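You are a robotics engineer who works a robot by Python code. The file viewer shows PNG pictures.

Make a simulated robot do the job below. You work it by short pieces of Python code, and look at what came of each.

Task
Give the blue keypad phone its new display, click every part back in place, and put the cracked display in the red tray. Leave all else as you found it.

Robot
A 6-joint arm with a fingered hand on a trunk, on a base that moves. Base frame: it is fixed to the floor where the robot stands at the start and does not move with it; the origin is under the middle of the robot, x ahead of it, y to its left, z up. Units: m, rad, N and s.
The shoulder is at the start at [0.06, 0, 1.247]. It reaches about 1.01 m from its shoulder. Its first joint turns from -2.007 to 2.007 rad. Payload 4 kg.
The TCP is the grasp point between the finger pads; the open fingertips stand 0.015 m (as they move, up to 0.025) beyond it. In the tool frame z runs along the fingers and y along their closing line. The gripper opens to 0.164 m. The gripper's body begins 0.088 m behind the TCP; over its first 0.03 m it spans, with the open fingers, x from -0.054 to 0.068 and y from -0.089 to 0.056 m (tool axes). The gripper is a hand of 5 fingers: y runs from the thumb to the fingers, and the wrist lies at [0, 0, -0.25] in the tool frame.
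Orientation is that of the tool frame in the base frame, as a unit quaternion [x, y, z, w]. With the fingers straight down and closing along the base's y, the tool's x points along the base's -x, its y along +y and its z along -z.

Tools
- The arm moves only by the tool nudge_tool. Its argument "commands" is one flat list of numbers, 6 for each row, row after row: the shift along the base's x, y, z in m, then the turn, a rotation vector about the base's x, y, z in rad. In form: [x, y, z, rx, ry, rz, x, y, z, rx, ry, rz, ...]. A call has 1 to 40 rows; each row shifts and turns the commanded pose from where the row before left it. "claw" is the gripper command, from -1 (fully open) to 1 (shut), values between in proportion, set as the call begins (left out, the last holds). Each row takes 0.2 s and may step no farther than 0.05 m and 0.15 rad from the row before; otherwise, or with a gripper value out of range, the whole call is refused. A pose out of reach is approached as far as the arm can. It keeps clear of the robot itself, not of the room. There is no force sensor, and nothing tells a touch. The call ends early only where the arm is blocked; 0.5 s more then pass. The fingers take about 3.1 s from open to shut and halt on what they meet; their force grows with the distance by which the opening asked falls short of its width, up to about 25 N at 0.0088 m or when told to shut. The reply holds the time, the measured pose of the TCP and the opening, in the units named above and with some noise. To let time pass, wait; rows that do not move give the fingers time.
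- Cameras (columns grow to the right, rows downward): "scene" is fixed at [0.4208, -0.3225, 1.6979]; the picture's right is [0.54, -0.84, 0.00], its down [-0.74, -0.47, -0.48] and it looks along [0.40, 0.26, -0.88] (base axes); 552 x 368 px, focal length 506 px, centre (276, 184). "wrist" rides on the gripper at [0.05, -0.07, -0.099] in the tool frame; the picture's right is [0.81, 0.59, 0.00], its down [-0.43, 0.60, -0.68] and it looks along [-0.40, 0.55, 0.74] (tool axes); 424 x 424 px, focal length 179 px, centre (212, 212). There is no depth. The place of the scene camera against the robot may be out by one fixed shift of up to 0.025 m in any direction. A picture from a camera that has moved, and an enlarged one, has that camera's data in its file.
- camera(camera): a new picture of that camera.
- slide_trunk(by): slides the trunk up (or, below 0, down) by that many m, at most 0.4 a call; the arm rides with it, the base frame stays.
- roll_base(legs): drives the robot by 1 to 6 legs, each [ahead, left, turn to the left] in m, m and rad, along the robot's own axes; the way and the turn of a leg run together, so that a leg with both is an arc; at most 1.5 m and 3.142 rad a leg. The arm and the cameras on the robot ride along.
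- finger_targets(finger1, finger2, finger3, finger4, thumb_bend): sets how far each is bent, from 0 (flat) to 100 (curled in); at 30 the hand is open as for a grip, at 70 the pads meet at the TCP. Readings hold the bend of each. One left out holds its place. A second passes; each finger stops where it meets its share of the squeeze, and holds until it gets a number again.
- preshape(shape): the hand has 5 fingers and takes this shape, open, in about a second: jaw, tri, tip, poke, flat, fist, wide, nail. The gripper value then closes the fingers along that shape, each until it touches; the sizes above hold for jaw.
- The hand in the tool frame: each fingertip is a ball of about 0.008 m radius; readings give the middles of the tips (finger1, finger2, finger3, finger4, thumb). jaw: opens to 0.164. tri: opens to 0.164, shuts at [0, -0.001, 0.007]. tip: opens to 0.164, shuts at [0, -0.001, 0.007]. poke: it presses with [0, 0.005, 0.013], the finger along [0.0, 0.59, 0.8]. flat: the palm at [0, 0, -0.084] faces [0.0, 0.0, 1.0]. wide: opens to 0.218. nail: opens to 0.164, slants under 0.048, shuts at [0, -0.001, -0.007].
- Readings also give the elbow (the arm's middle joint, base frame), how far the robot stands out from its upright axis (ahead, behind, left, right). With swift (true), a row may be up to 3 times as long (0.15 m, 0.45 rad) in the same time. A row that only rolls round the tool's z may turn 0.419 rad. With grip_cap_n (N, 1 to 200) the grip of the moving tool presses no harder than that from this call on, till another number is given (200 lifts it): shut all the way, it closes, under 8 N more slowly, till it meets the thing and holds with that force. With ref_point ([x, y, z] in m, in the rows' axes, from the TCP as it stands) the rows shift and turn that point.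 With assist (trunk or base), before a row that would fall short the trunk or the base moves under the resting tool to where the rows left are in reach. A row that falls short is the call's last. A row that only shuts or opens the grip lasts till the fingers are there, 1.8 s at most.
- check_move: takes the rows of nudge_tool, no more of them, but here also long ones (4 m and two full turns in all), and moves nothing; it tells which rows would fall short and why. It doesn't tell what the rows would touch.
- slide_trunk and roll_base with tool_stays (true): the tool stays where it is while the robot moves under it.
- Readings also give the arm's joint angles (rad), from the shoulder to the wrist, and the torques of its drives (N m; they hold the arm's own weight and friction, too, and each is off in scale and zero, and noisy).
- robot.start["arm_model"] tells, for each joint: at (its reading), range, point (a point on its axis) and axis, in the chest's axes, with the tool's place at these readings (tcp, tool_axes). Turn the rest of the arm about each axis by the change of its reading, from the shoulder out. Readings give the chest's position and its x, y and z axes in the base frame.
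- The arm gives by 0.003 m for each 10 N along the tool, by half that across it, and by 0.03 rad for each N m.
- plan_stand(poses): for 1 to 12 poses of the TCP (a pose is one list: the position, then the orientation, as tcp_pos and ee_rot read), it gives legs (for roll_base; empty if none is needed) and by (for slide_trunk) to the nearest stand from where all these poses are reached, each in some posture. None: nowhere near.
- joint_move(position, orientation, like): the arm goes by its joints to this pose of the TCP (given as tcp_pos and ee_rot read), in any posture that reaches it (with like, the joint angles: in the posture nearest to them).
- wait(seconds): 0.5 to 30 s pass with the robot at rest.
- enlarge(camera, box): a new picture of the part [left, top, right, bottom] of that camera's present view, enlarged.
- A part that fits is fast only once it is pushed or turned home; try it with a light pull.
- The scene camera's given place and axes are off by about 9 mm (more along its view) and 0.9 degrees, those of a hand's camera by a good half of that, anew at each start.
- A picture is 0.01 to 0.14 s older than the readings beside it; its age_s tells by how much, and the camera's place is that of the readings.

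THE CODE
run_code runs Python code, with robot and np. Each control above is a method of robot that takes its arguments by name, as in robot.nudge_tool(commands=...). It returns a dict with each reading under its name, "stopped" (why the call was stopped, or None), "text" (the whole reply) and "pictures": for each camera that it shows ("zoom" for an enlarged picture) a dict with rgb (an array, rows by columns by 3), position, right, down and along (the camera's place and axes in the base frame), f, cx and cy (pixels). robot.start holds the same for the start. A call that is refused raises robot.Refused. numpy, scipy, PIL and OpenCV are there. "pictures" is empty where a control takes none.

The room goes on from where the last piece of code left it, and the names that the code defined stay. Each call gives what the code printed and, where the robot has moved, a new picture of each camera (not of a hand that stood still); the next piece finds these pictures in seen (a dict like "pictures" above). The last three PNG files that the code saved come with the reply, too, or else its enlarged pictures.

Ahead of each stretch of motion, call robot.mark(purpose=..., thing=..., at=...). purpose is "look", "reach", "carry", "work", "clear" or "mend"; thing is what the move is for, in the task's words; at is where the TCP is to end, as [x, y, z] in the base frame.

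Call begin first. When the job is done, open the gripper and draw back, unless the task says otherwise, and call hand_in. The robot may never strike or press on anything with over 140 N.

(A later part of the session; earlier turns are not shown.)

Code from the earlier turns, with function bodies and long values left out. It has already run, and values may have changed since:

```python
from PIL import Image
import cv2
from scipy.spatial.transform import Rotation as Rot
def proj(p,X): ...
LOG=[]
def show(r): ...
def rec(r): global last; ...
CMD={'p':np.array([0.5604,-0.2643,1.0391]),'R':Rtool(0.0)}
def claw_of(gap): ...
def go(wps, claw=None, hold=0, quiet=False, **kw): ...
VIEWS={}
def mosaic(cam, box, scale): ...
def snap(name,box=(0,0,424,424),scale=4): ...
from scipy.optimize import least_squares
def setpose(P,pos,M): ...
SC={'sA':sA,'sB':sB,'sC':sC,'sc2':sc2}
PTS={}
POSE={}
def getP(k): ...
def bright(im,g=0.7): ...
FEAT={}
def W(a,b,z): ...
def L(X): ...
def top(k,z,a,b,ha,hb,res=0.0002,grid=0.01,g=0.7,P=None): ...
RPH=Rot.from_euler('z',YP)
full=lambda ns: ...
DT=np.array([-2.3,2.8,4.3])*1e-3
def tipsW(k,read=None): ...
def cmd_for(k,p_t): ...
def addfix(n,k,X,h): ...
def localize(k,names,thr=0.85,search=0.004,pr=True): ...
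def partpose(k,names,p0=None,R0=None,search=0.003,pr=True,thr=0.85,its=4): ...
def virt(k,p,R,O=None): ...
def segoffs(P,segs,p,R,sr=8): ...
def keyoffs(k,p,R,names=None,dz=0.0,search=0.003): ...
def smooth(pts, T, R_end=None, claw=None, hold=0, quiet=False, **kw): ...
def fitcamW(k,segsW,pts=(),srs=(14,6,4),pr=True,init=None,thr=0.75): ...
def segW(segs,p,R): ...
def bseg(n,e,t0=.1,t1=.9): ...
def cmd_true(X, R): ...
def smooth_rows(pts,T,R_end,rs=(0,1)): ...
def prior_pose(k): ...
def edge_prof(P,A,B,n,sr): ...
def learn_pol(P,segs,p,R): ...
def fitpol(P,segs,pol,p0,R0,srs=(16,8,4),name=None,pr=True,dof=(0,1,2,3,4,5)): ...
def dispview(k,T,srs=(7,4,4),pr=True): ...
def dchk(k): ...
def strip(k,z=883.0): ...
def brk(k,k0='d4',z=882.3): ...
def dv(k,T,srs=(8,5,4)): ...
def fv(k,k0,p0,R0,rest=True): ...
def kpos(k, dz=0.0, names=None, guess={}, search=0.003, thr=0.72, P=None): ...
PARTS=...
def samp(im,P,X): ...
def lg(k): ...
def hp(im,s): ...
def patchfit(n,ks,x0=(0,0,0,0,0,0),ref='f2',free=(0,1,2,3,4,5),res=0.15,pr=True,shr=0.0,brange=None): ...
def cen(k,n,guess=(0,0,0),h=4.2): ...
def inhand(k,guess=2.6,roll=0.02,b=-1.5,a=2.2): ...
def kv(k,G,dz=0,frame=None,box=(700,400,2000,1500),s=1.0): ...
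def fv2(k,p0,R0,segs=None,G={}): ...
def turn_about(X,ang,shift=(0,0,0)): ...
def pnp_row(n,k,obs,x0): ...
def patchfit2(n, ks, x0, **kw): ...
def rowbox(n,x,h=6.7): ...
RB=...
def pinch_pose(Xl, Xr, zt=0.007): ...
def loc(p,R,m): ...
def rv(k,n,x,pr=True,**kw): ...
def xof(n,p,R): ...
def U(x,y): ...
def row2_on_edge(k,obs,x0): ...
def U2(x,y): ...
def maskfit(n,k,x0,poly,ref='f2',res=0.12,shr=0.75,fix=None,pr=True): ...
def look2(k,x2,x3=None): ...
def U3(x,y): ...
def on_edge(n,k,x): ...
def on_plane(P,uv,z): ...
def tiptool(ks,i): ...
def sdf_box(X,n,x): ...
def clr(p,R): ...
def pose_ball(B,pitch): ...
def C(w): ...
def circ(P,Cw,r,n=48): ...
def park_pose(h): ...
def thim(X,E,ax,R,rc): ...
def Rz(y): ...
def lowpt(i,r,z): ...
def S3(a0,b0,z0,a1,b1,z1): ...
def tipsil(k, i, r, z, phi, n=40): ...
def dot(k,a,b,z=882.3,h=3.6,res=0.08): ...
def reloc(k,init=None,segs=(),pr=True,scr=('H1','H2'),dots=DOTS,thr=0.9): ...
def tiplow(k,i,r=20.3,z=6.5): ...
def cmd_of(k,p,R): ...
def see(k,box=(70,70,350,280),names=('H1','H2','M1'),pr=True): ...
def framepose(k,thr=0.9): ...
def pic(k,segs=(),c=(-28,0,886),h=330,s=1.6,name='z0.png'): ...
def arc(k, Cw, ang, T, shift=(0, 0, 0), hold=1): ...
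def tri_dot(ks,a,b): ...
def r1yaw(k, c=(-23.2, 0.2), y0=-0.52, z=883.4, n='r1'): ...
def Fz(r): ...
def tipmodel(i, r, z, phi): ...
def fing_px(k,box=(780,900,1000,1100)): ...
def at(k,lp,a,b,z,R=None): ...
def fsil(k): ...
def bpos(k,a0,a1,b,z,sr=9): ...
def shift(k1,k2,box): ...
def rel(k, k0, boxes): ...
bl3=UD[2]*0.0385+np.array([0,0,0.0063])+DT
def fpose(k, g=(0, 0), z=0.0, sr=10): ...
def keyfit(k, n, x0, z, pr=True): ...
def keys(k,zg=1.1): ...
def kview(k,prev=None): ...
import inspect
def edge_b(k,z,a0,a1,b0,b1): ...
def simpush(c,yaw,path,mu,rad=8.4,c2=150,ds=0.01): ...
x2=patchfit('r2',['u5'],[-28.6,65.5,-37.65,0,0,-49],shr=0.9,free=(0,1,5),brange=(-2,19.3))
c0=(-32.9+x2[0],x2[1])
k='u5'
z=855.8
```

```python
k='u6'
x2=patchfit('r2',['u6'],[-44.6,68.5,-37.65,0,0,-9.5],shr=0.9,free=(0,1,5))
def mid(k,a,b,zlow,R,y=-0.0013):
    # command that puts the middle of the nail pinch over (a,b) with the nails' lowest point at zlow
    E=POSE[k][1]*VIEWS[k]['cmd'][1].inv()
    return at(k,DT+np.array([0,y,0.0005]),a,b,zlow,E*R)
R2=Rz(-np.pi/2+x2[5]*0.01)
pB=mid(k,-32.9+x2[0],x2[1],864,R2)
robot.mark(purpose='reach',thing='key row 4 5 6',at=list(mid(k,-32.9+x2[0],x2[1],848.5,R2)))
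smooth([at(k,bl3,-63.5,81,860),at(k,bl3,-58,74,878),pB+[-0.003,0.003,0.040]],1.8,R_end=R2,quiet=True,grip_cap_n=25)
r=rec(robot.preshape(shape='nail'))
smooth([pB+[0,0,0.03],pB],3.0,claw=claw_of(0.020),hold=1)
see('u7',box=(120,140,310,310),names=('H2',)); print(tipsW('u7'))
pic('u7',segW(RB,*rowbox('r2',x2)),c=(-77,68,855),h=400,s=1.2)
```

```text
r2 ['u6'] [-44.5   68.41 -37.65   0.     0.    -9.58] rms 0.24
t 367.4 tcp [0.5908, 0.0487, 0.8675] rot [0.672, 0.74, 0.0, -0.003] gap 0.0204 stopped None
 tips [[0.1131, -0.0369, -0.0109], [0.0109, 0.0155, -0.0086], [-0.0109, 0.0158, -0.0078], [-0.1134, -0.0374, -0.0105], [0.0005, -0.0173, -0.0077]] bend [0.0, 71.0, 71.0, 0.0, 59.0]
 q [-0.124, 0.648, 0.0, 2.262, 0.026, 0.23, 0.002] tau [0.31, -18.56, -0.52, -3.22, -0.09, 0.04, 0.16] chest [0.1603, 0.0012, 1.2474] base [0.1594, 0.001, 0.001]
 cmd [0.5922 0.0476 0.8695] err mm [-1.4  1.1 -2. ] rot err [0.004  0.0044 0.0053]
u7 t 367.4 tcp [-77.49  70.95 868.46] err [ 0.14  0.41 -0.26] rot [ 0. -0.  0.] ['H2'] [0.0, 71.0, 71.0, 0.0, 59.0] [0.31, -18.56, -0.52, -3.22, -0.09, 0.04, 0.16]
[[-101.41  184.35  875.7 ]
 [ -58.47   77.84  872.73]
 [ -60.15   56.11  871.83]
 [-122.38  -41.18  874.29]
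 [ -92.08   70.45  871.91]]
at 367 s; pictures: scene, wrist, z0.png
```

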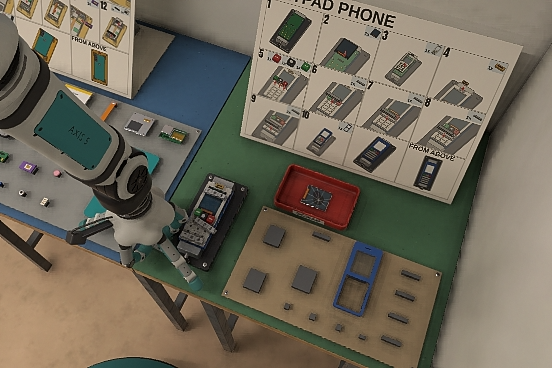

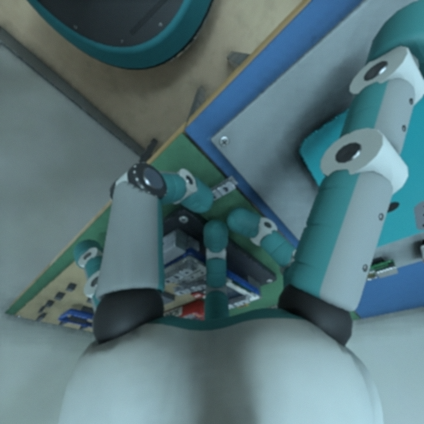

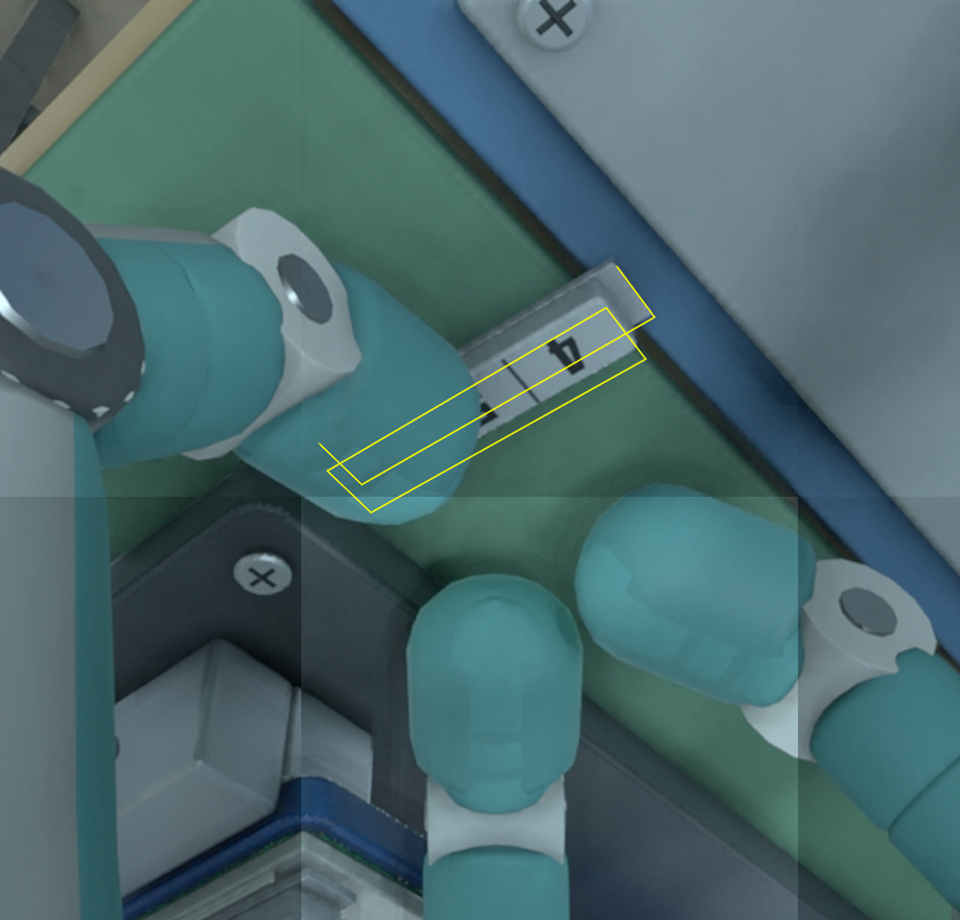

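```python
ims=[top(k,851.3,-109,103,8,8,res=0.00005,grid=0.005) for k in ['s33','u1','u2','u4','u6','u7']]
Image.fromarray(np.vstack([np.hstack(ims[:3]),np.hstack(ims[3:])])).save('z0.png')
```

```text
at 367 s; pictures: z0.png
```

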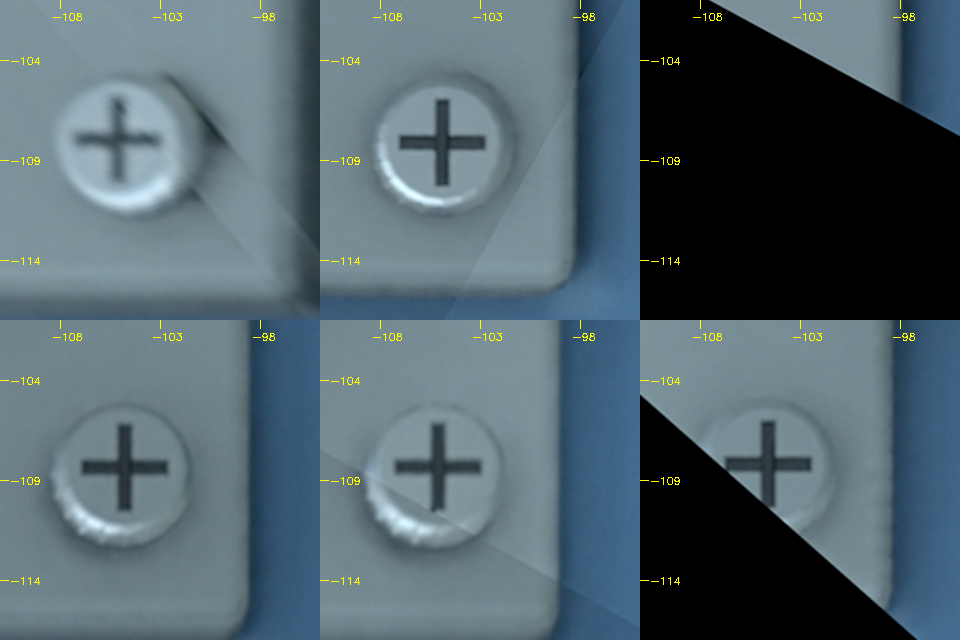

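```python
PTS['N1']=W(-108.3,104.9,851.3); FEAT['N1']=('u6',tuple(proj(getP('u6'),W(-108.35,105.1,851.3))))+tuple(FEAT['H2'][2:])
print(FEAT['H2'])
x2=patchfit('r2',['u7'],[-45.5,68.4,-37.65,0,0,-6],shr=0.9,free=(0,1,5),brange=(3.5,19.3))
Image.fromarray(top('u7',851.4,-78,70,20,30,res=0.00006,grid=0.005)).save('z0.png')
```

```text
('v2', array([1483.,  917.]), 0.003)
r2 ['u7'] [-46.08  68.89 -37.65   0.     0.    -9.68] rms 0.12
at 367 s; pictures: z0.png
```

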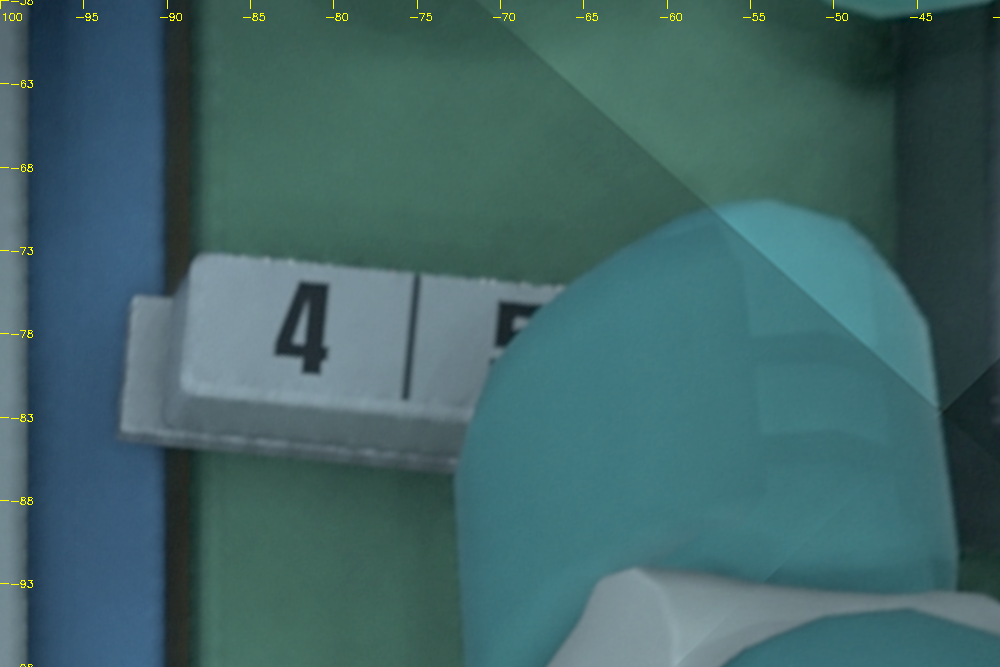

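```python
k='u7'
pG=mid(k,-32.9+x2[0],x2[1],848.3,R2,y=-0.0009)
robot.mark(purpose='reach',thing='key row 4 5 6',at=list(pG))
smooth([pG+[0,0,0.007],pG],1.6,hold=1,quiet=True)
see('u8',box=(120,110,310,310),names=('H2','N1')); print(tipsW('u8'), 'lowest',L(POSE['u8'][0])[2]-4.8)
x2=patchfit('r2',['u8'],x2,shr=0.9,free=(0,1,5),brange=(5,19.3))
pic('u8',segW(RB,*rowbox('r2',x2)),c=(-77,68,855),h=400,s=1.2)
```

```text
u8 t 369.4 tcp [-80.52  71.55 854.73] err [-1.32  0.02  0.08] rot [-0.0005 -0.0001  0.0015] ['H2', 'N1'] [0.0, 71.0, 72.0, 0.0, 59.0] [0.27, -15.85, -0.45, -2.15, -0.17, 0.1, 0.17]
[[-104.52  184.96  861.45]
 [ -61.55   78.45  859.19]
 [ -65.62   57.83  858.4 ]
 [-125.47  -40.57  860.28]
 [ -95.15   71.05  858.01]] lowest 849.9300000000001
r2 ['u8'] [-46.1   69.07 -37.65   0.     0.   -10.1 ] rms 0.11
at 369 s; pictures: scene, wrist, z0.png
```

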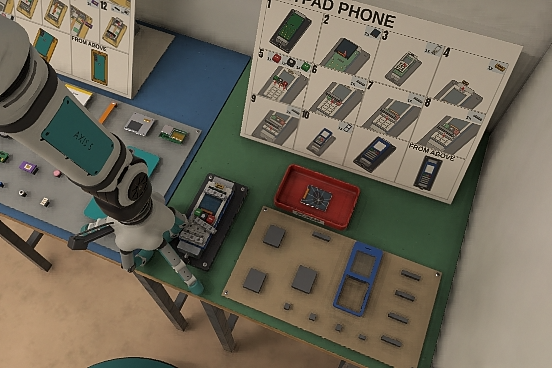

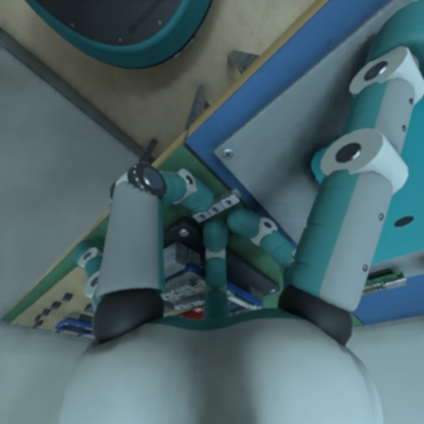

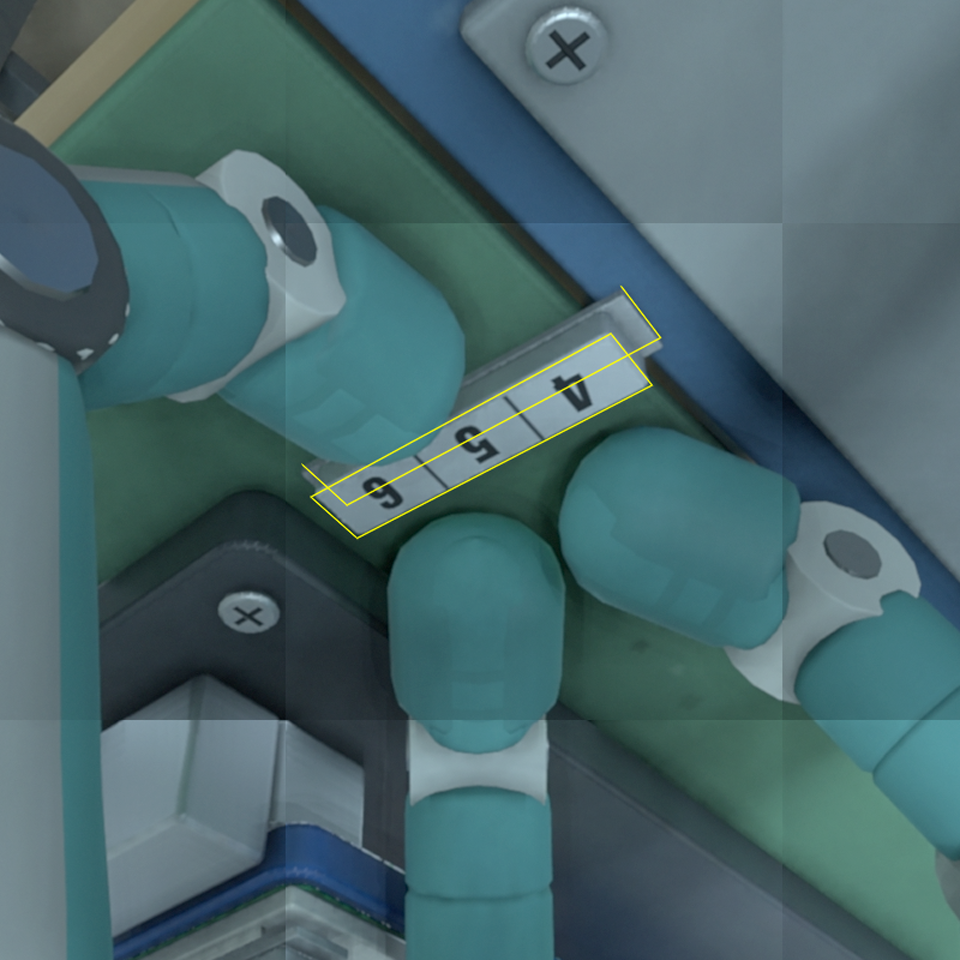

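```python
show(LOG[-1])
r=robot.enlarge(camera='scene',box=[120,180,240,290]); Image.fromarray(bright(r['pictures']['zoom']['rgb'],0.7)).resize((1080,990),Image.BICUBIC).save('z0.png')
snap('u8b',(150,220,300,340),6); POSE['u8b']=POSE['u8']; Image.fromarray(bright(VIEWS['u8b']['rgb'],0.6)).save('z1.png')
```

```text
t 369.4 tcp [0.589, 0.0484, 0.8543] rot [0.673, 0.74, 0.004, 0.001] gap 0.0203 stopped None
 tips [[0.1131, -0.0369, -0.0109], [0.0109, 0.0155, -0.0086], [-0.01, 0.0133, -0.0079], [-0.1134, -0.0374, -0.0105], [0.0005, -0.0173, -0.0077]] bend [0.0, 71.0, 72.0, 0.0, 59.0]
 q [-0.127, 0.688, 0.0, 2.258, 0.01, 0.188, 0.021] tau [0.27, -15.85, -0.45, -2.15, -0.17, 0.1, 0.17] chest [0.1599, 0.0013, 1.2475] base [0.1594, 0.001, 0.001]
at 369 s; pictures: z0.png, z1.png
```

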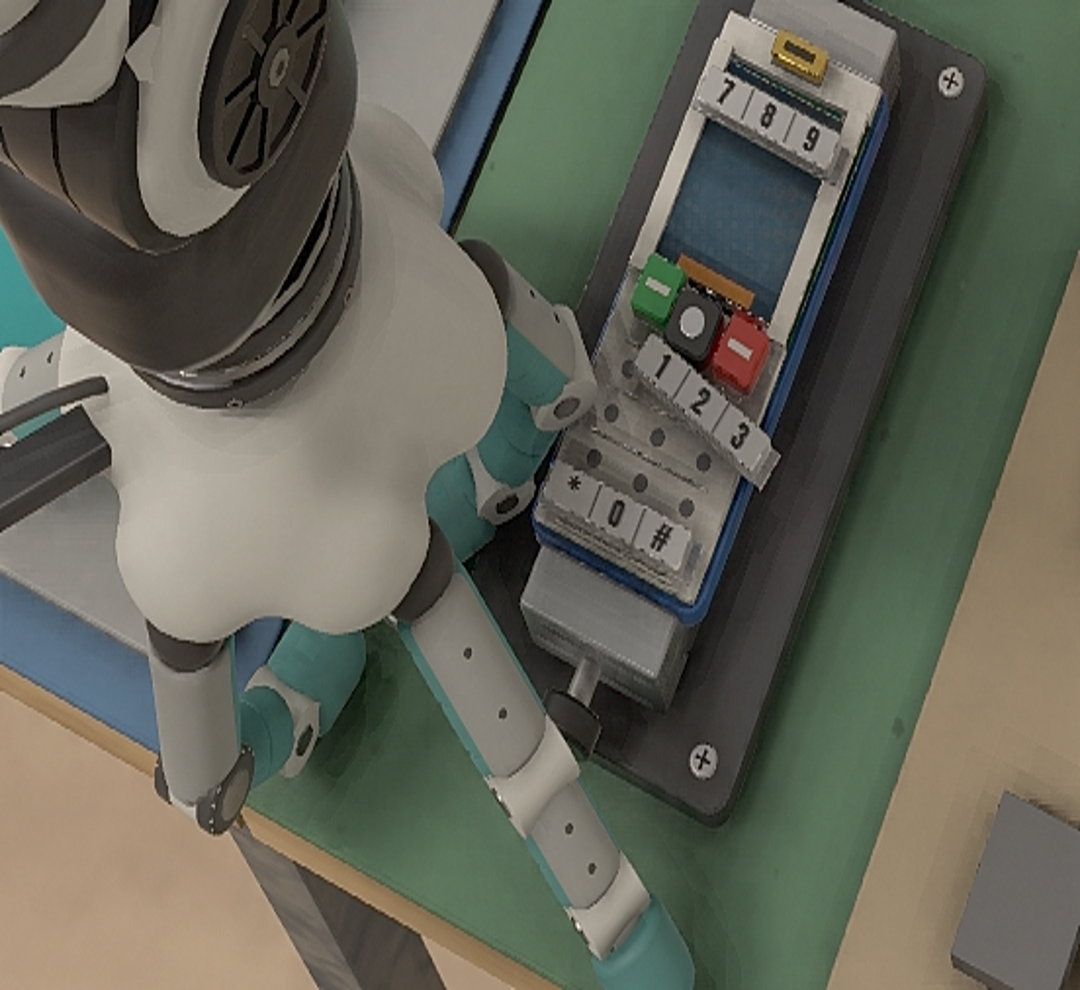

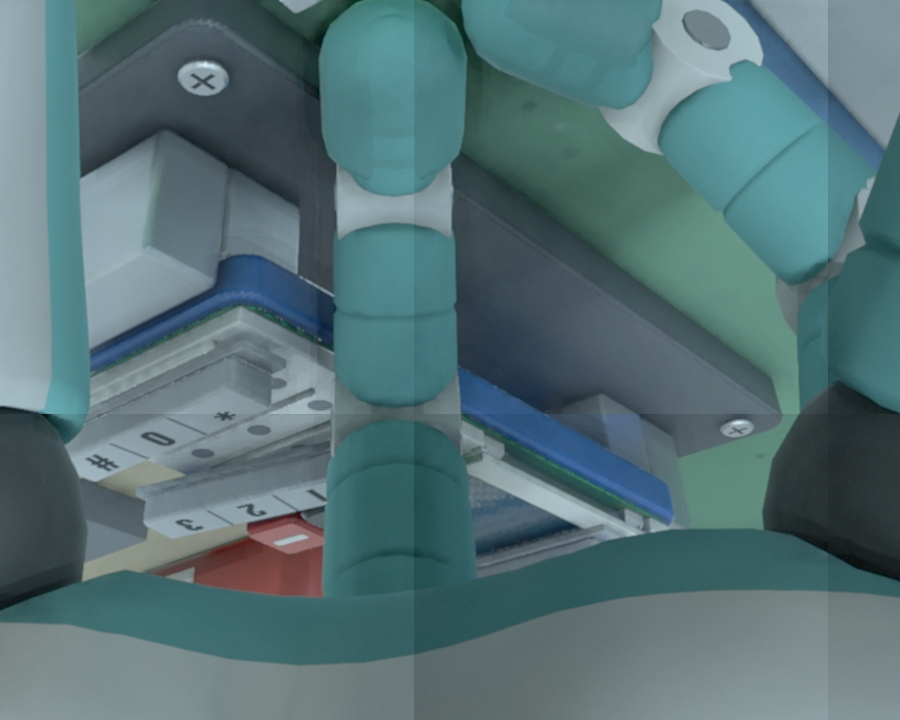

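```python
snap('u8c',(0,0,424,424),4); POSE['u8c']=POSE['u8']; Image.fromarray(bright(VIEWS['u8c']['rgb'],0.6)[500:1400,300:1400]).save('z0.png')
P=mosaic('scene',(150,190,240,270),12) if False else None
r=robot.enlarge(camera='scene',box=[170,185,230,255]); z=r['pictures']['zoom']; print(z['rgb'].shape, z['f'], z['cx'], z['cy'])
SC['m9']=z
Image.fromarray(top('m9',889,-20,5,50,45,res=0.0001,grid=0.01)).save('z1.png')
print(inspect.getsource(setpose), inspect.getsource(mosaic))
```

```text
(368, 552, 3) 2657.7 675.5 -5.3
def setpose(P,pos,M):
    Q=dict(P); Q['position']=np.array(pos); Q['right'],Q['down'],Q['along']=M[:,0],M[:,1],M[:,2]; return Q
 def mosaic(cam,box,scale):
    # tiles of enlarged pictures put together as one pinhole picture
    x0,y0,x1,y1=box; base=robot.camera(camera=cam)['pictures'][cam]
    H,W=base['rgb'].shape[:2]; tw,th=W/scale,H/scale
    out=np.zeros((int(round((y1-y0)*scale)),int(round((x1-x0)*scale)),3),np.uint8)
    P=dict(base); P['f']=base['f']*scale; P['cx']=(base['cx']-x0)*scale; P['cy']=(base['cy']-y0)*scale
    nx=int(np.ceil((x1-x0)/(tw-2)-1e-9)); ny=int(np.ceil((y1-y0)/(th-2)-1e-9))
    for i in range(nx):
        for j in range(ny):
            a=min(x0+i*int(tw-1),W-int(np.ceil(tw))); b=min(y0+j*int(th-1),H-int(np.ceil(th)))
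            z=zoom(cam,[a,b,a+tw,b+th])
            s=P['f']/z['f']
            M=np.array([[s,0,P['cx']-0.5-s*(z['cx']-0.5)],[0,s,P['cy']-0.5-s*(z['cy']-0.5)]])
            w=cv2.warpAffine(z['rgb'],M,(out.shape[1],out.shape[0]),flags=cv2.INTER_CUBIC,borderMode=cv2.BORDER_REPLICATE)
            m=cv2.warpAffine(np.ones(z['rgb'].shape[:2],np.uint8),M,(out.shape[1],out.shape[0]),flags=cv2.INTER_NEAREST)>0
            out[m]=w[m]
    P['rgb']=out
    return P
at 369 s; pictures: z0.png, z1.png
```

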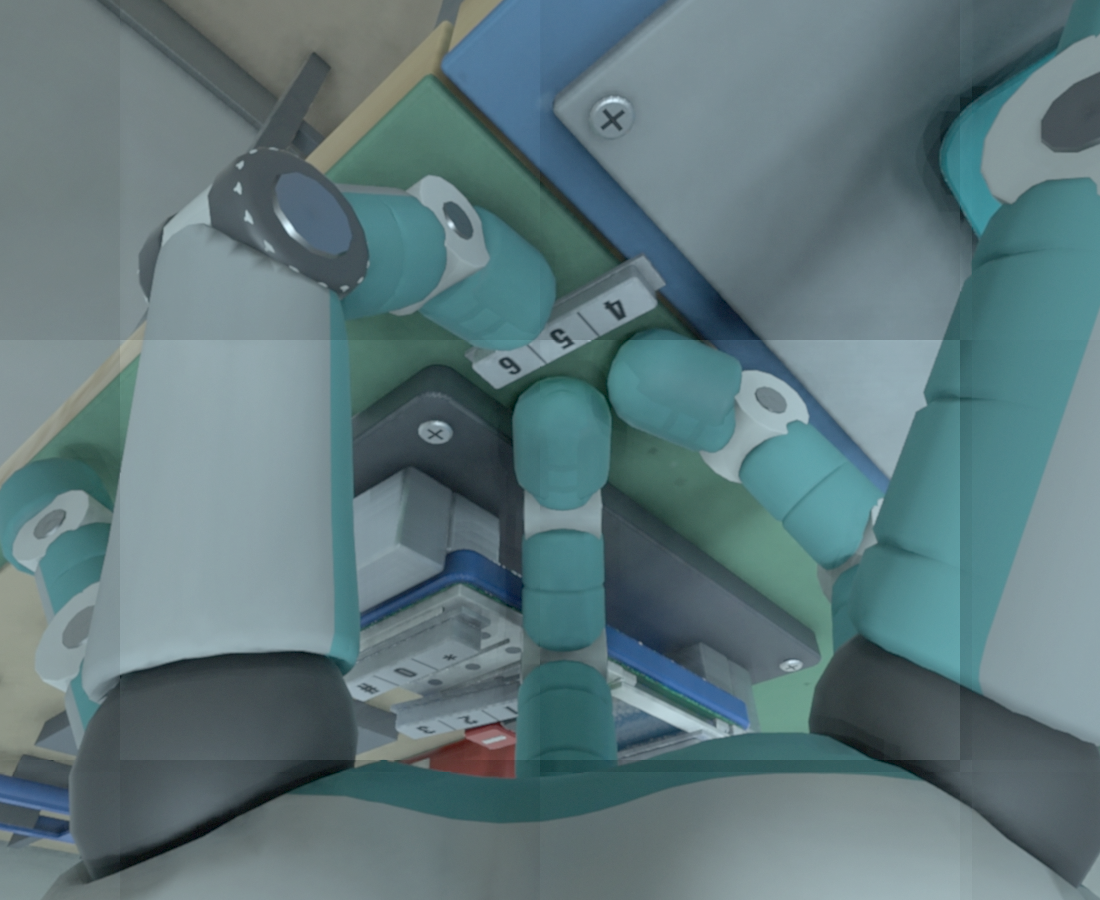

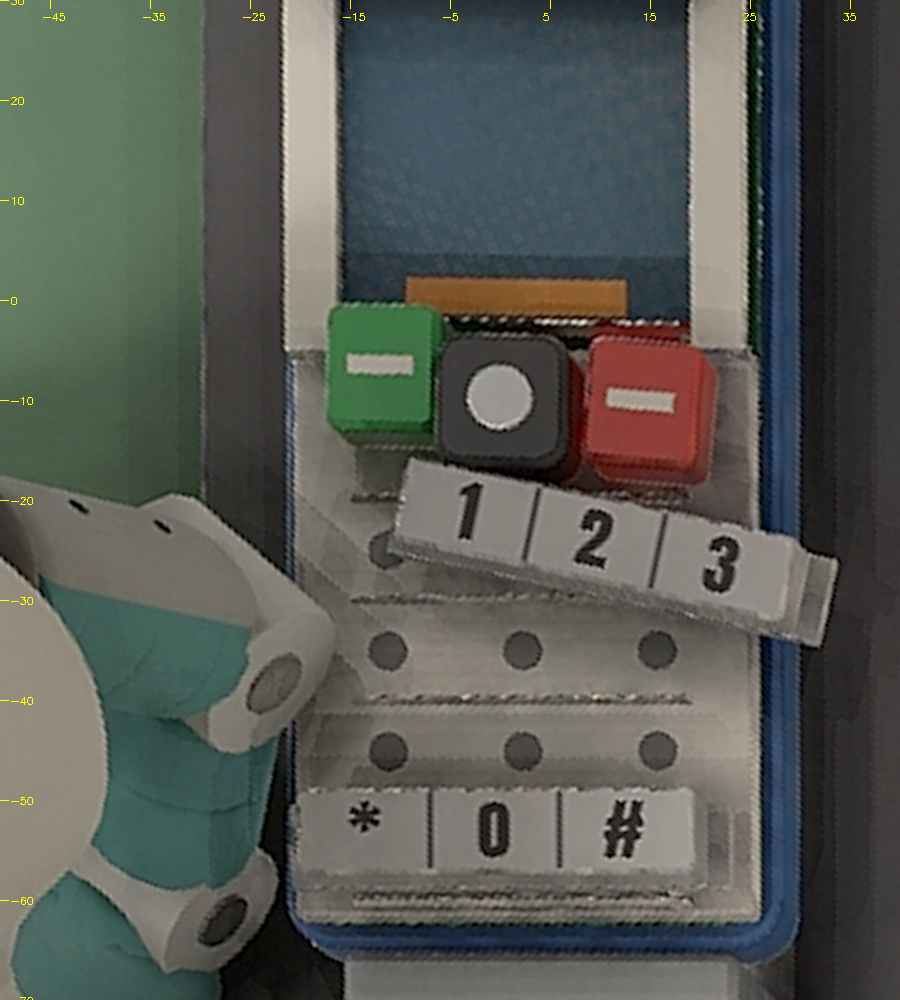

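```python
P=getP('u8c'); p,R=POSE['u8c']
def ray_tool(uv):
    d=P['along']+P['right']*(uv[0]-P['cx'])/P['f']+P['down']*(uv[1]-P['cy'])/P['f']
    return R.inv().apply(P['position']-p)-DT,R.inv().apply(d)
for name,uv,th,off in [('th PIP',(612,713),-90,11),('th DIP',(757,719),-90,9),('f2 DIP',(1070,900),54,-8.5)]:
    o,d=ray_tool(uv); u=np.array([np.cos(np.radians(th)),np.sin(np.radians(th)),0]); n=np.array([-u[1],u[0],0])
    t=(off*1e-3-o@n)/(d@n); X=o+t*d; print(name,round(X@u*1e3,1),round(X[2]*1e3,1))
# finger 3 discs from the scene camera
Ps=getP('m9'); th=126; u=np.array([np.cos(np.radians(th)),np.sin(np.radians(th)),0]); n=np.array([-u[1],u[0],0])
for name,(a,b) in [('f3 PIP',(-38,22.7)),('f3 DIP',(-62,27.5))]:
    o=R.inv().apply(Ps['position']-p)-DT; d=R.inv().apply(W(a,b,889)-Ps['position'])
    for off in (8,9.5):
        t=(off*1e-3-o@n)/(d@n); X=o+t*d; print(name,off,round(X@u*1e3,1),round(X[2]*1e3,1),L(p+R.apply(X-n*off*1e-3+DT)))
```

```text
th PIP 61.7 -42.9
th DIP 40.6 -15.7
f2 DIP 38.1 -13.6
f3 PIP 8 60.7 -37.7 [-32.52  28.95 888.41]
f3 PIP 9.5 60.6 -40.9 [-32.58  28.97 891.57]
f3 DIP 8 39.1 -11.4 [-48.53  43.21 862.02]
f3 DIP 9.5 39.2 -14.7 [-48.53  43.17 865.27]
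at 369 s; pictures: none, as the robot has not moved
```

```python
ax=RPH.apply([0.1,0.995,0])
pG2=pG+0.0065*ax+[0,0,0.0002]
robot.mark(purpose='reach',thing='key row 4 5 6',at=list(pG2))
smooth([pG+0.001*ax+[0,0,0.0022],pG+0.0055*ax+[0,0,0.002],pG2],1.4,hold=1,quiet=True)
see('u9',box=(120,110,310,310),names=('H2','N1')); print(tipsW('u9'), 'lowest',L(POSE['u9'][0])[2]-4.8)
x2=patchfit('r2',['u9'],x2,shr=0.9,free=(0,1,5),brange=(10,19.3))
pic('u9',segW(RB,*rowbox('r2',x2)),c=(-77,68,855),h=400,s=1.2)
```

```text
u9 t 371.0 tcp [-80.32  77.65 853.79] err [-1.17  0.64 -0.55] rot [-0. -0. -0.] ['H2', 'N1'] [0.0, 71.0, 71.0, 0.0, 59.0] [0.7, -18.41, -0.49, -3.03, -0.03, 0.03, 0.12]
[[-104.25  191.03  861.12]
 [ -61.31   84.53  858.09]
 [ -62.61   62.56  856.87]
 [-125.23  -34.49  859.41]
 [ -94.92   77.14  857.22]] lowest 848.99
r2 ['u9'] [-46.13  69.12 -37.65   0.     0.    -9.89] rms 0.1
at 371 s; pictures: scene, wrist, z0.png
```

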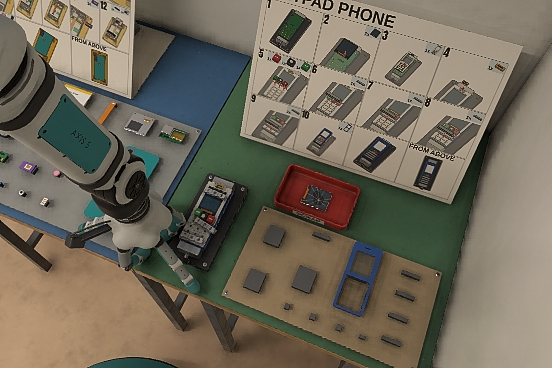

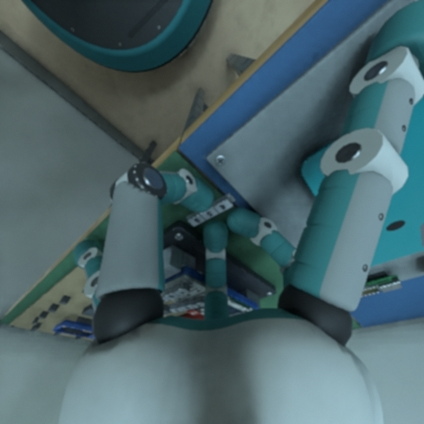

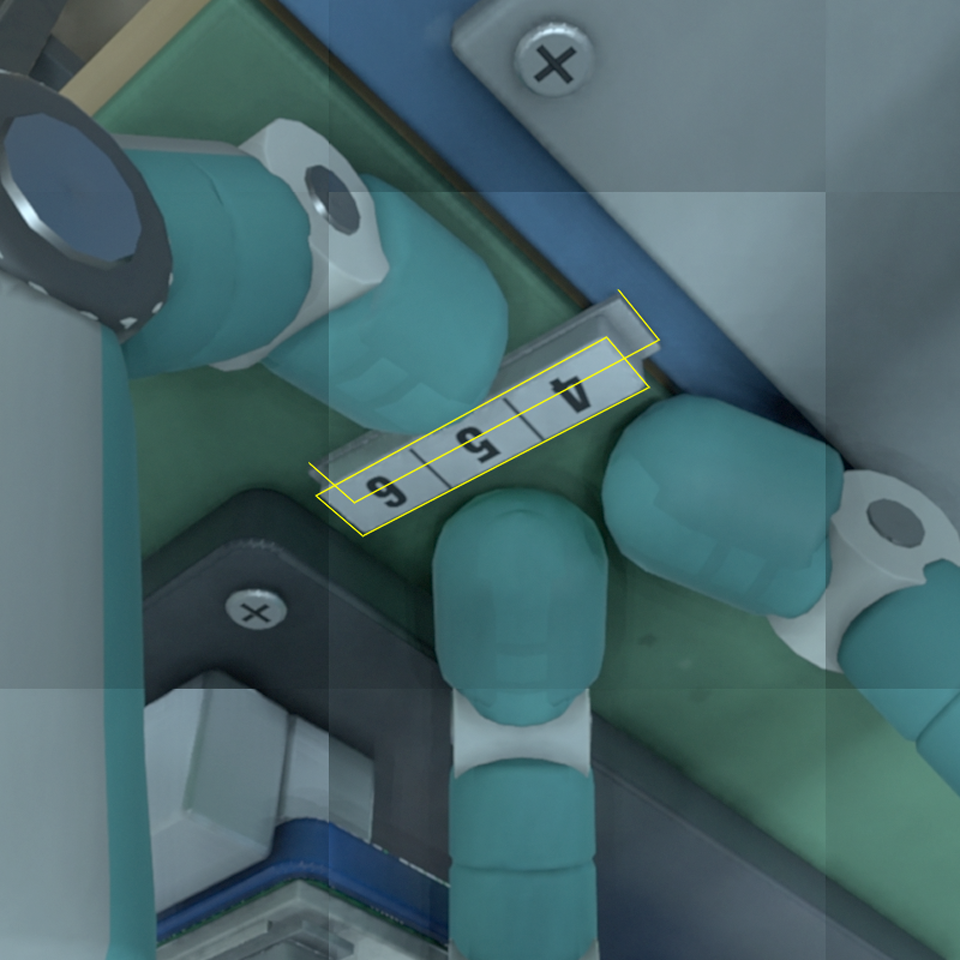

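```python
robot.mark(purpose='reach',thing='key row 4 5 6',at=list(pG2+[0,0,-0.0007]))
go([(pG2+[0,0,-0.0007],None,0.001)],quiet=True)
r=go([],claw=1,hold=7,grip_cap_n=5)
see('u10',box=(120,110,310,310),names=('H2','N1')); print(tipsW('u10'), 'lowest',L(POSE['u10'][0])[2]-4.8)
pic('u10',segW(RB,*rowbox('r2',x2)),c=(-77,68,855),h=400,s=1.2)
```

```text
t 373.9 tcp [0.5862, 0.0549, 0.8544] rot [0.673, 0.739, -0.001, -0.003] gap 0.0072 stopped None
 tips [[0.1064, -0.0353, -0.0059], [0.0076, 0.01, -0.0067], [-0.0075, 0.0101, -0.0068], [-0.101, -0.0335, -0.0023], [0.0005, -0.0111, -0.0082]] bend [10.0, 73.0, 73.0, 16.0, 63.0]
 q [-0.143, 0.691, 0.0, 2.251, 0.021, 0.204, 0.028] tau [0.23, -17.39, -0.72, -3.31, -0.24, -0.31, 0.2] chest [0.1599, 0.0012, 1.2474] base [0.1594, 0.001, 0.001]
 cmd [0.5885 0.0539 0.8537] err mm [-2.3  1.   0.7] rot err [0.0026 0.0058 0.0025]
u10 t 373.9 tcp [-80.34  77.93 854.42] err [-0.53  0.22 -0.03] rot [-0.0002 -0.      0.0008] ['H2', 'N1'] [10.0, 73.0, 73.0, 16.0, 63.0] [0.23, -17.39, -0.72, -3.31, -0.24, -0.31, 0.2]
[[-103.07  184.58  856.5 ]
 [ -67.09   82.01  856.77]
 [ -68.39   66.97  856.83]
 [-120.47  -22.09  852.3 ]
 [ -88.75   76.89  858.36]] lowest 849.62
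at 374 s; pictures: scene, wrist, z0.png
```

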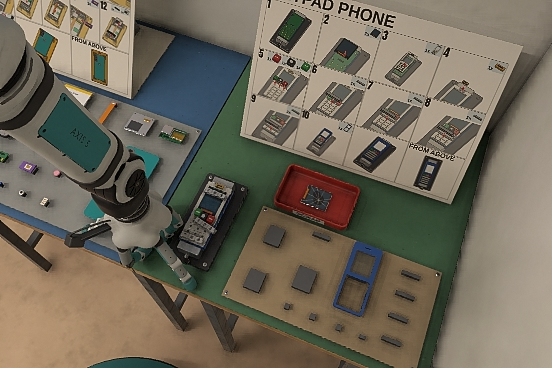

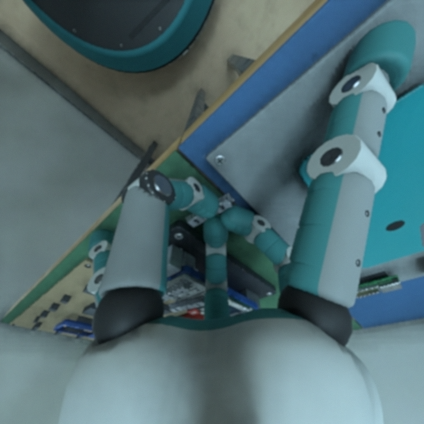

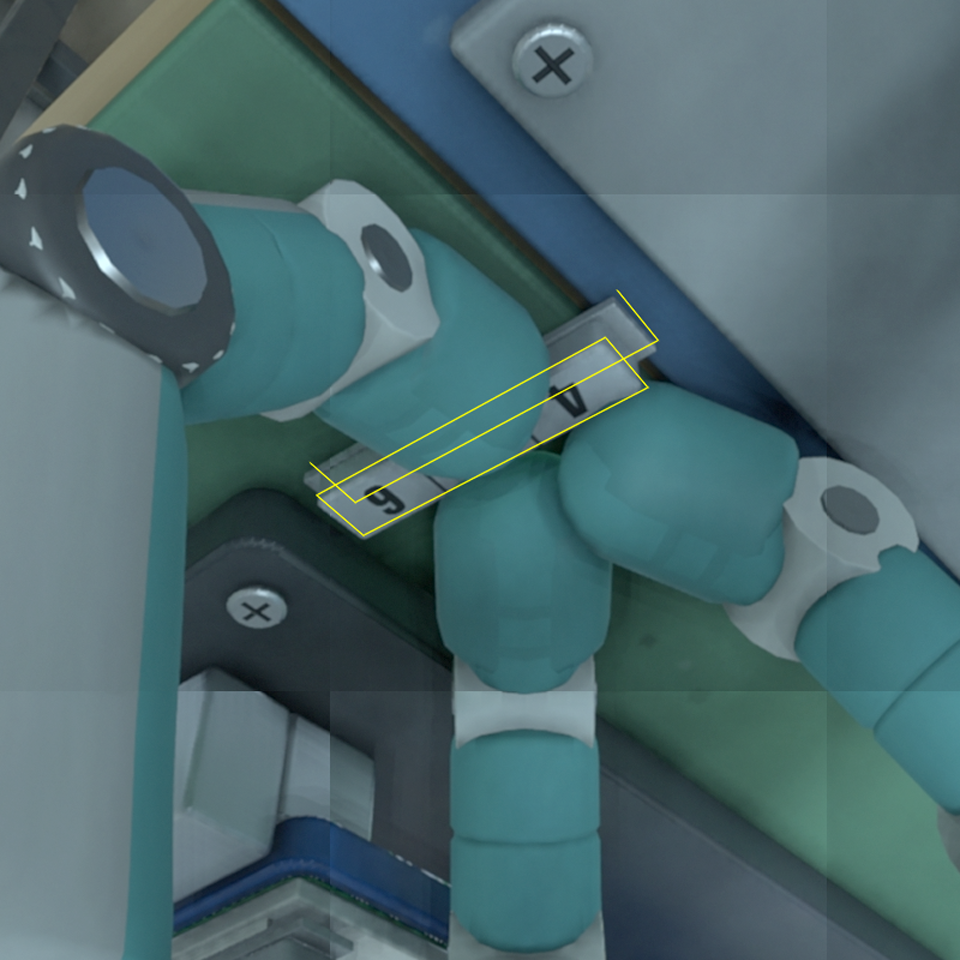

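```python
robot.mark(purpose='carry',thing='key row 4 5 6',at=list(CMD['p']+[0,0,0.007]))
smooth([CMD['p']+[0,0,0.007]],1.0,hold=1,quiet=True)
see('u11',box=(120,110,310,310),names=('H2','N1')); print(tipsW('u11'), 'lowest',L(POSE['u11'][0])[2]-4.8, VIEWS['u11']['read']['fingertips'])
pic('u11',segW(RB,*rowbox('r2',x2)),c=(-77,68,855),h=400,s=1.2)
```

```text
u11 t 375.5 tcp [-80.09  77.44 860.2 ] err [-0.28  1.17  0.73] rot [-0.0003 -0.0001  0.0004] ['H2', 'N1'] [14.0, 73.0, 73.0, 23.0, 63.0] [-0.1, -17.84, -0.74, -3.17, -0.24, 0.01, 0.21]
[[-101.08  180.19  858.76]
 [ -66.85   81.55  862.59]
 [ -68.13   66.5   862.67]
 [-116.19  -16.04  853.02]
 [ -88.95   76.04  862.41]] lowest 855.4000000000001 [[0.1027, -0.0331, -0.0027], [0.0076, 0.01, -0.0067], [-0.0075, 0.0101, -0.0068], [-0.0941, -0.0302, 0.0028], [0.0001, -0.0115, -0.0065]]
at 376 s; pictures: scene, wrist, z0.png
```

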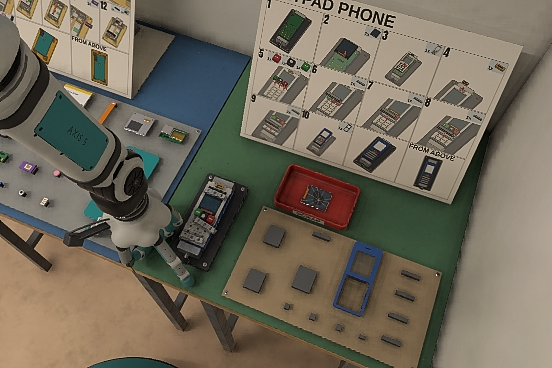

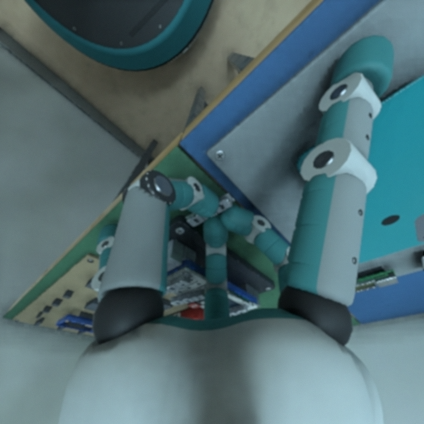

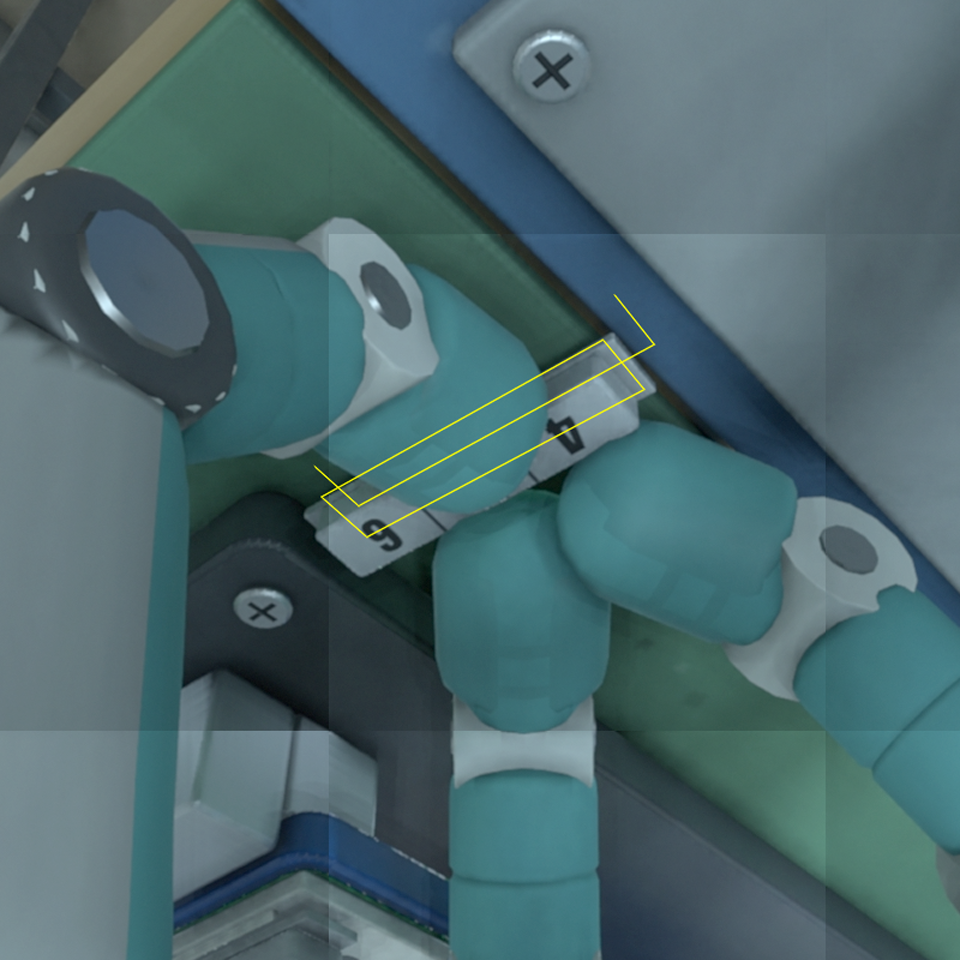

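```python
def fingermask(k,polys):
    m=np.ones(VIEWS[k]['rgb'].shape[:2],np.float32)
    rgb=cv2.GaussianBlur(VIEWS[k]['rgb'].astype(np.float32),(0,0),1.0)
    teal=((rgb[...,1]-rgb[...,0])/(rgb[...,1]+1)>0.3).astype(np.uint8)
    return 1-cv2.dilate(teal,np.ones((9,9),np.uint8)).astype(np.float32)
def heldfit(n,ks,x0,ref='f2',res=0.12,shr=0.6,free=(0,1,2,3,4,5),pr=True):
    # pose of a part from the part of its top that no finger hides
    a,b,z,ha,hb=PARTS[n]
    if n[0]=='r' and n!='red': ha,hb=4.2,19.6
    A,B=np.meshgrid(np.arange(-ha+shr,ha-shr+1e-6,res),np.arange(-hb+shr,hb-shr,res),indexing='ij'); M=np.stack([A,B,0*A],-1)*1e-3
    O=W(a,b,z); sh=M.shape; T=samp(lg(ref),getP(ref),O+RPH.apply(M.reshape(-1,3)).reshape(sh))
    ks=[ks] if isinstance(ks,str) else ks; x=np.array(x0,float); free=list(free); ms=[fingermask(k,None) for k in ks]; Ps=[getP(k) for k in ks]
    def XX(x): return O+RPH.apply(x[:3]*1e-3)+(RPH*Rot.from_rotvec(x[3:]*0.01)).apply(M.reshape(-1,3)).reshape(sh)
    for bl in (5,3,1.5,1.2):
        ws=[(samp(m,P,XX(x))>0.99).astype(np.float32) for m,P in zip(ms,Ps)]
        def pre(I,w):
            nb=lambda I,s: cv2.GaussianBlur(I*w,(0,0),s)/(cv2.GaussianBlur(w,(0,0),s)+1e-4)
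            J=nb(I,bl); J=(J-nb(J,12))[w>0]; return J/J.std()
        Tb=[pre(T,w) for w in ws]
        def f(y):
            x[free]=y; return np.concatenate([pre(samp(lg(k),P,XX(x)),w)-t for k,P,w,t in zip(ks,Ps,ws,Tb)])
        jac=lambda y: np.stack([(f(y+d)-f(y-d))/0.1 for d in np.eye(len(y))*0.05],1)
        s=least_squares(f,x[free].copy(),jac=jac,loss='soft_l1',f_scale=0.3,max_nfev=40); f(s.x)
    if pr: print(n,ks,np.round(x,2),'rms',round(float(np.sqrt((s.fun**2).mean())),3),int(sum(w.sum() for w in ws)))
    return x.copy()
xa=heldfit('r2','u10',x2+[0.5,-0.3,0,0,0,0],free=(0,1,5))
heldfit('r2','u10',xa)
xb=heldfit('r2','u11',xa+[0.2,-0.5,5.8,0,0,0])
for ry in (-15,0,15): heldfit('r2','u11',xa+[0.2,-0.5,5.8,0,ry,0])
pic('u11',segW(RB,*rowbox('r2',xb)),c=(-77,68,858),h=220,s=2.2)
```

```text
r2 ['u10'] [-45.56  68.43 -37.65   0.     0.    -5.5 ] rms 1.06 4928
r2 ['u10'] [-86.1  104.03  12.44  92.7    5.59  12.48] rms 1.374 3157
r2 ['u11'] [-40.87  62.77 -40.21 -18.45  43.   -31.76] rms 0.446 5641
r2 ['u11'] [-38.96  61.28 -42.69 -23.46  31.58 -32.76] rms 0.506 5646
r2 ['u11'] [-40.87  62.77 -40.21 -18.45  43.   -31.76] rms 0.446 5641
r2 ['u11'] [-40.93  62.87 -40.11 -16.04  38.27 -28.33] rms 0.676 5385
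at 376 s; pictures: z0.png
```

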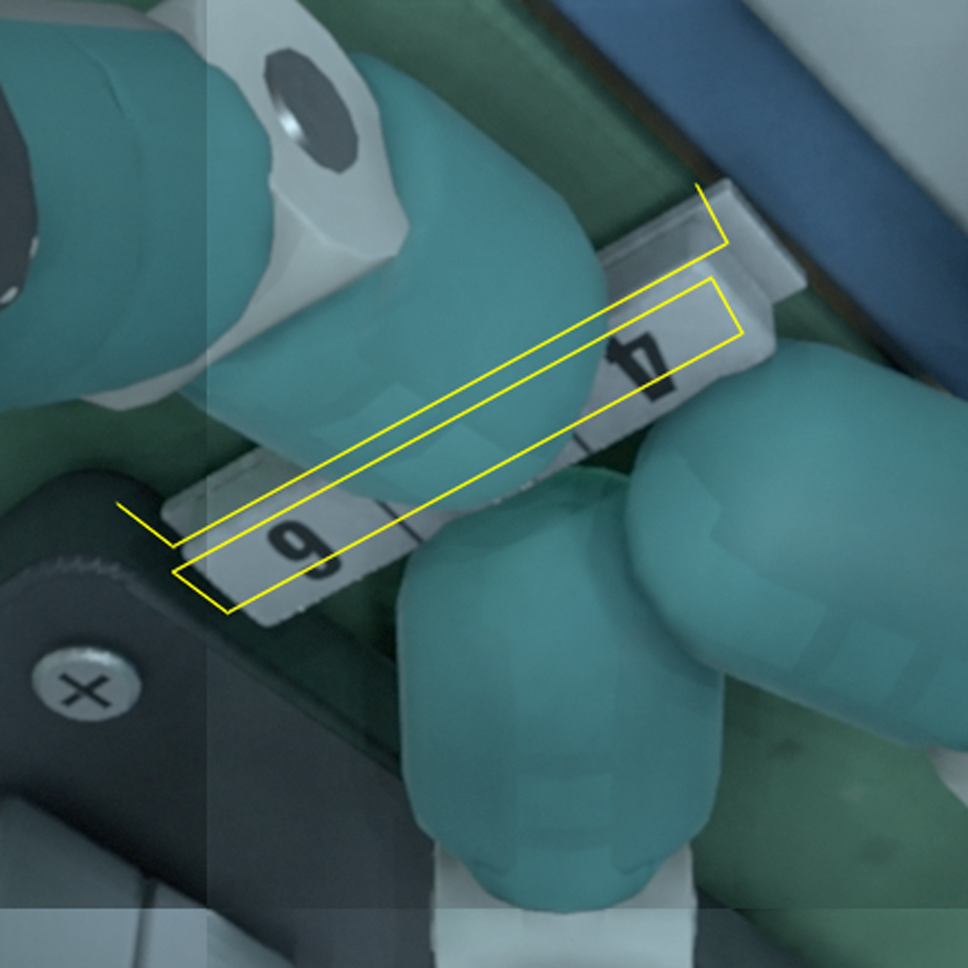

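```python
u0=proj(getP('u11'),W(-77,68,858)).astype(int)-220
def topix(pts): return np.array(pts)/2.2+u0
VIS=[topix([(615,150),(900,150),(830,330),(740,345),(670,385),(625,450),(580,458),(612,380),(620,290)]),
     topix([(100,420),(200,405),(330,485),(420,522),(395,560),(388,700),(100,700)])]
VISN=[v/6+[120,110] for v in VIS]   # in plain wrist pixels
def fingermask(k,polys=None):
    P=VIEWS[k]; s=P['f']/179.0 if False else 6; m=np.zeros(P['rgb'].shape[:2],np.float32); o=np.array([212-P['cx']/6,212-P['cy']/6])
    for v in VISN: cv2.fillPoly(m,[np.round((v-o)*6).astype(np.int32)],1.0)
    return m
xa=heldfit('r2','u10',x2+[0.5,-0.3,0,0,0,0],free=(0,1,5))
heldfit('r2','u10',xa)
for ry in (-15,0,15): xb=heldfit('r2','u11',xa+[0.2,-0.5,5.8,0,ry,0])
pic('u11',segW(RB,*rowbox('r2',xb)),c=(-77,68,858),h=220,s=2.2)
```

```text
r2 ['u10'] [-45.44  68.03 -37.65   0.     0.    -8.48] rms 0.538 9888
r2 ['u10'] [-46.17  68.82 -36.58  -1.12   7.61  -9.37] rms 0.19 10094
r2 ['u11'] [-46.32  68.46 -31.13  -1.58  -3.57  -8.9 ] rms 0.147 9954
r2 ['u11'] [-46.25  68.39 -31.23  -1.75  -3.43  -9.02] rms 0.147 9957
r2 ['u11'] [-46.23  68.38 -31.25  -1.79  -3.48  -9.05] rms 0.147 9957
at 376 s; pictures: z0.png
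```

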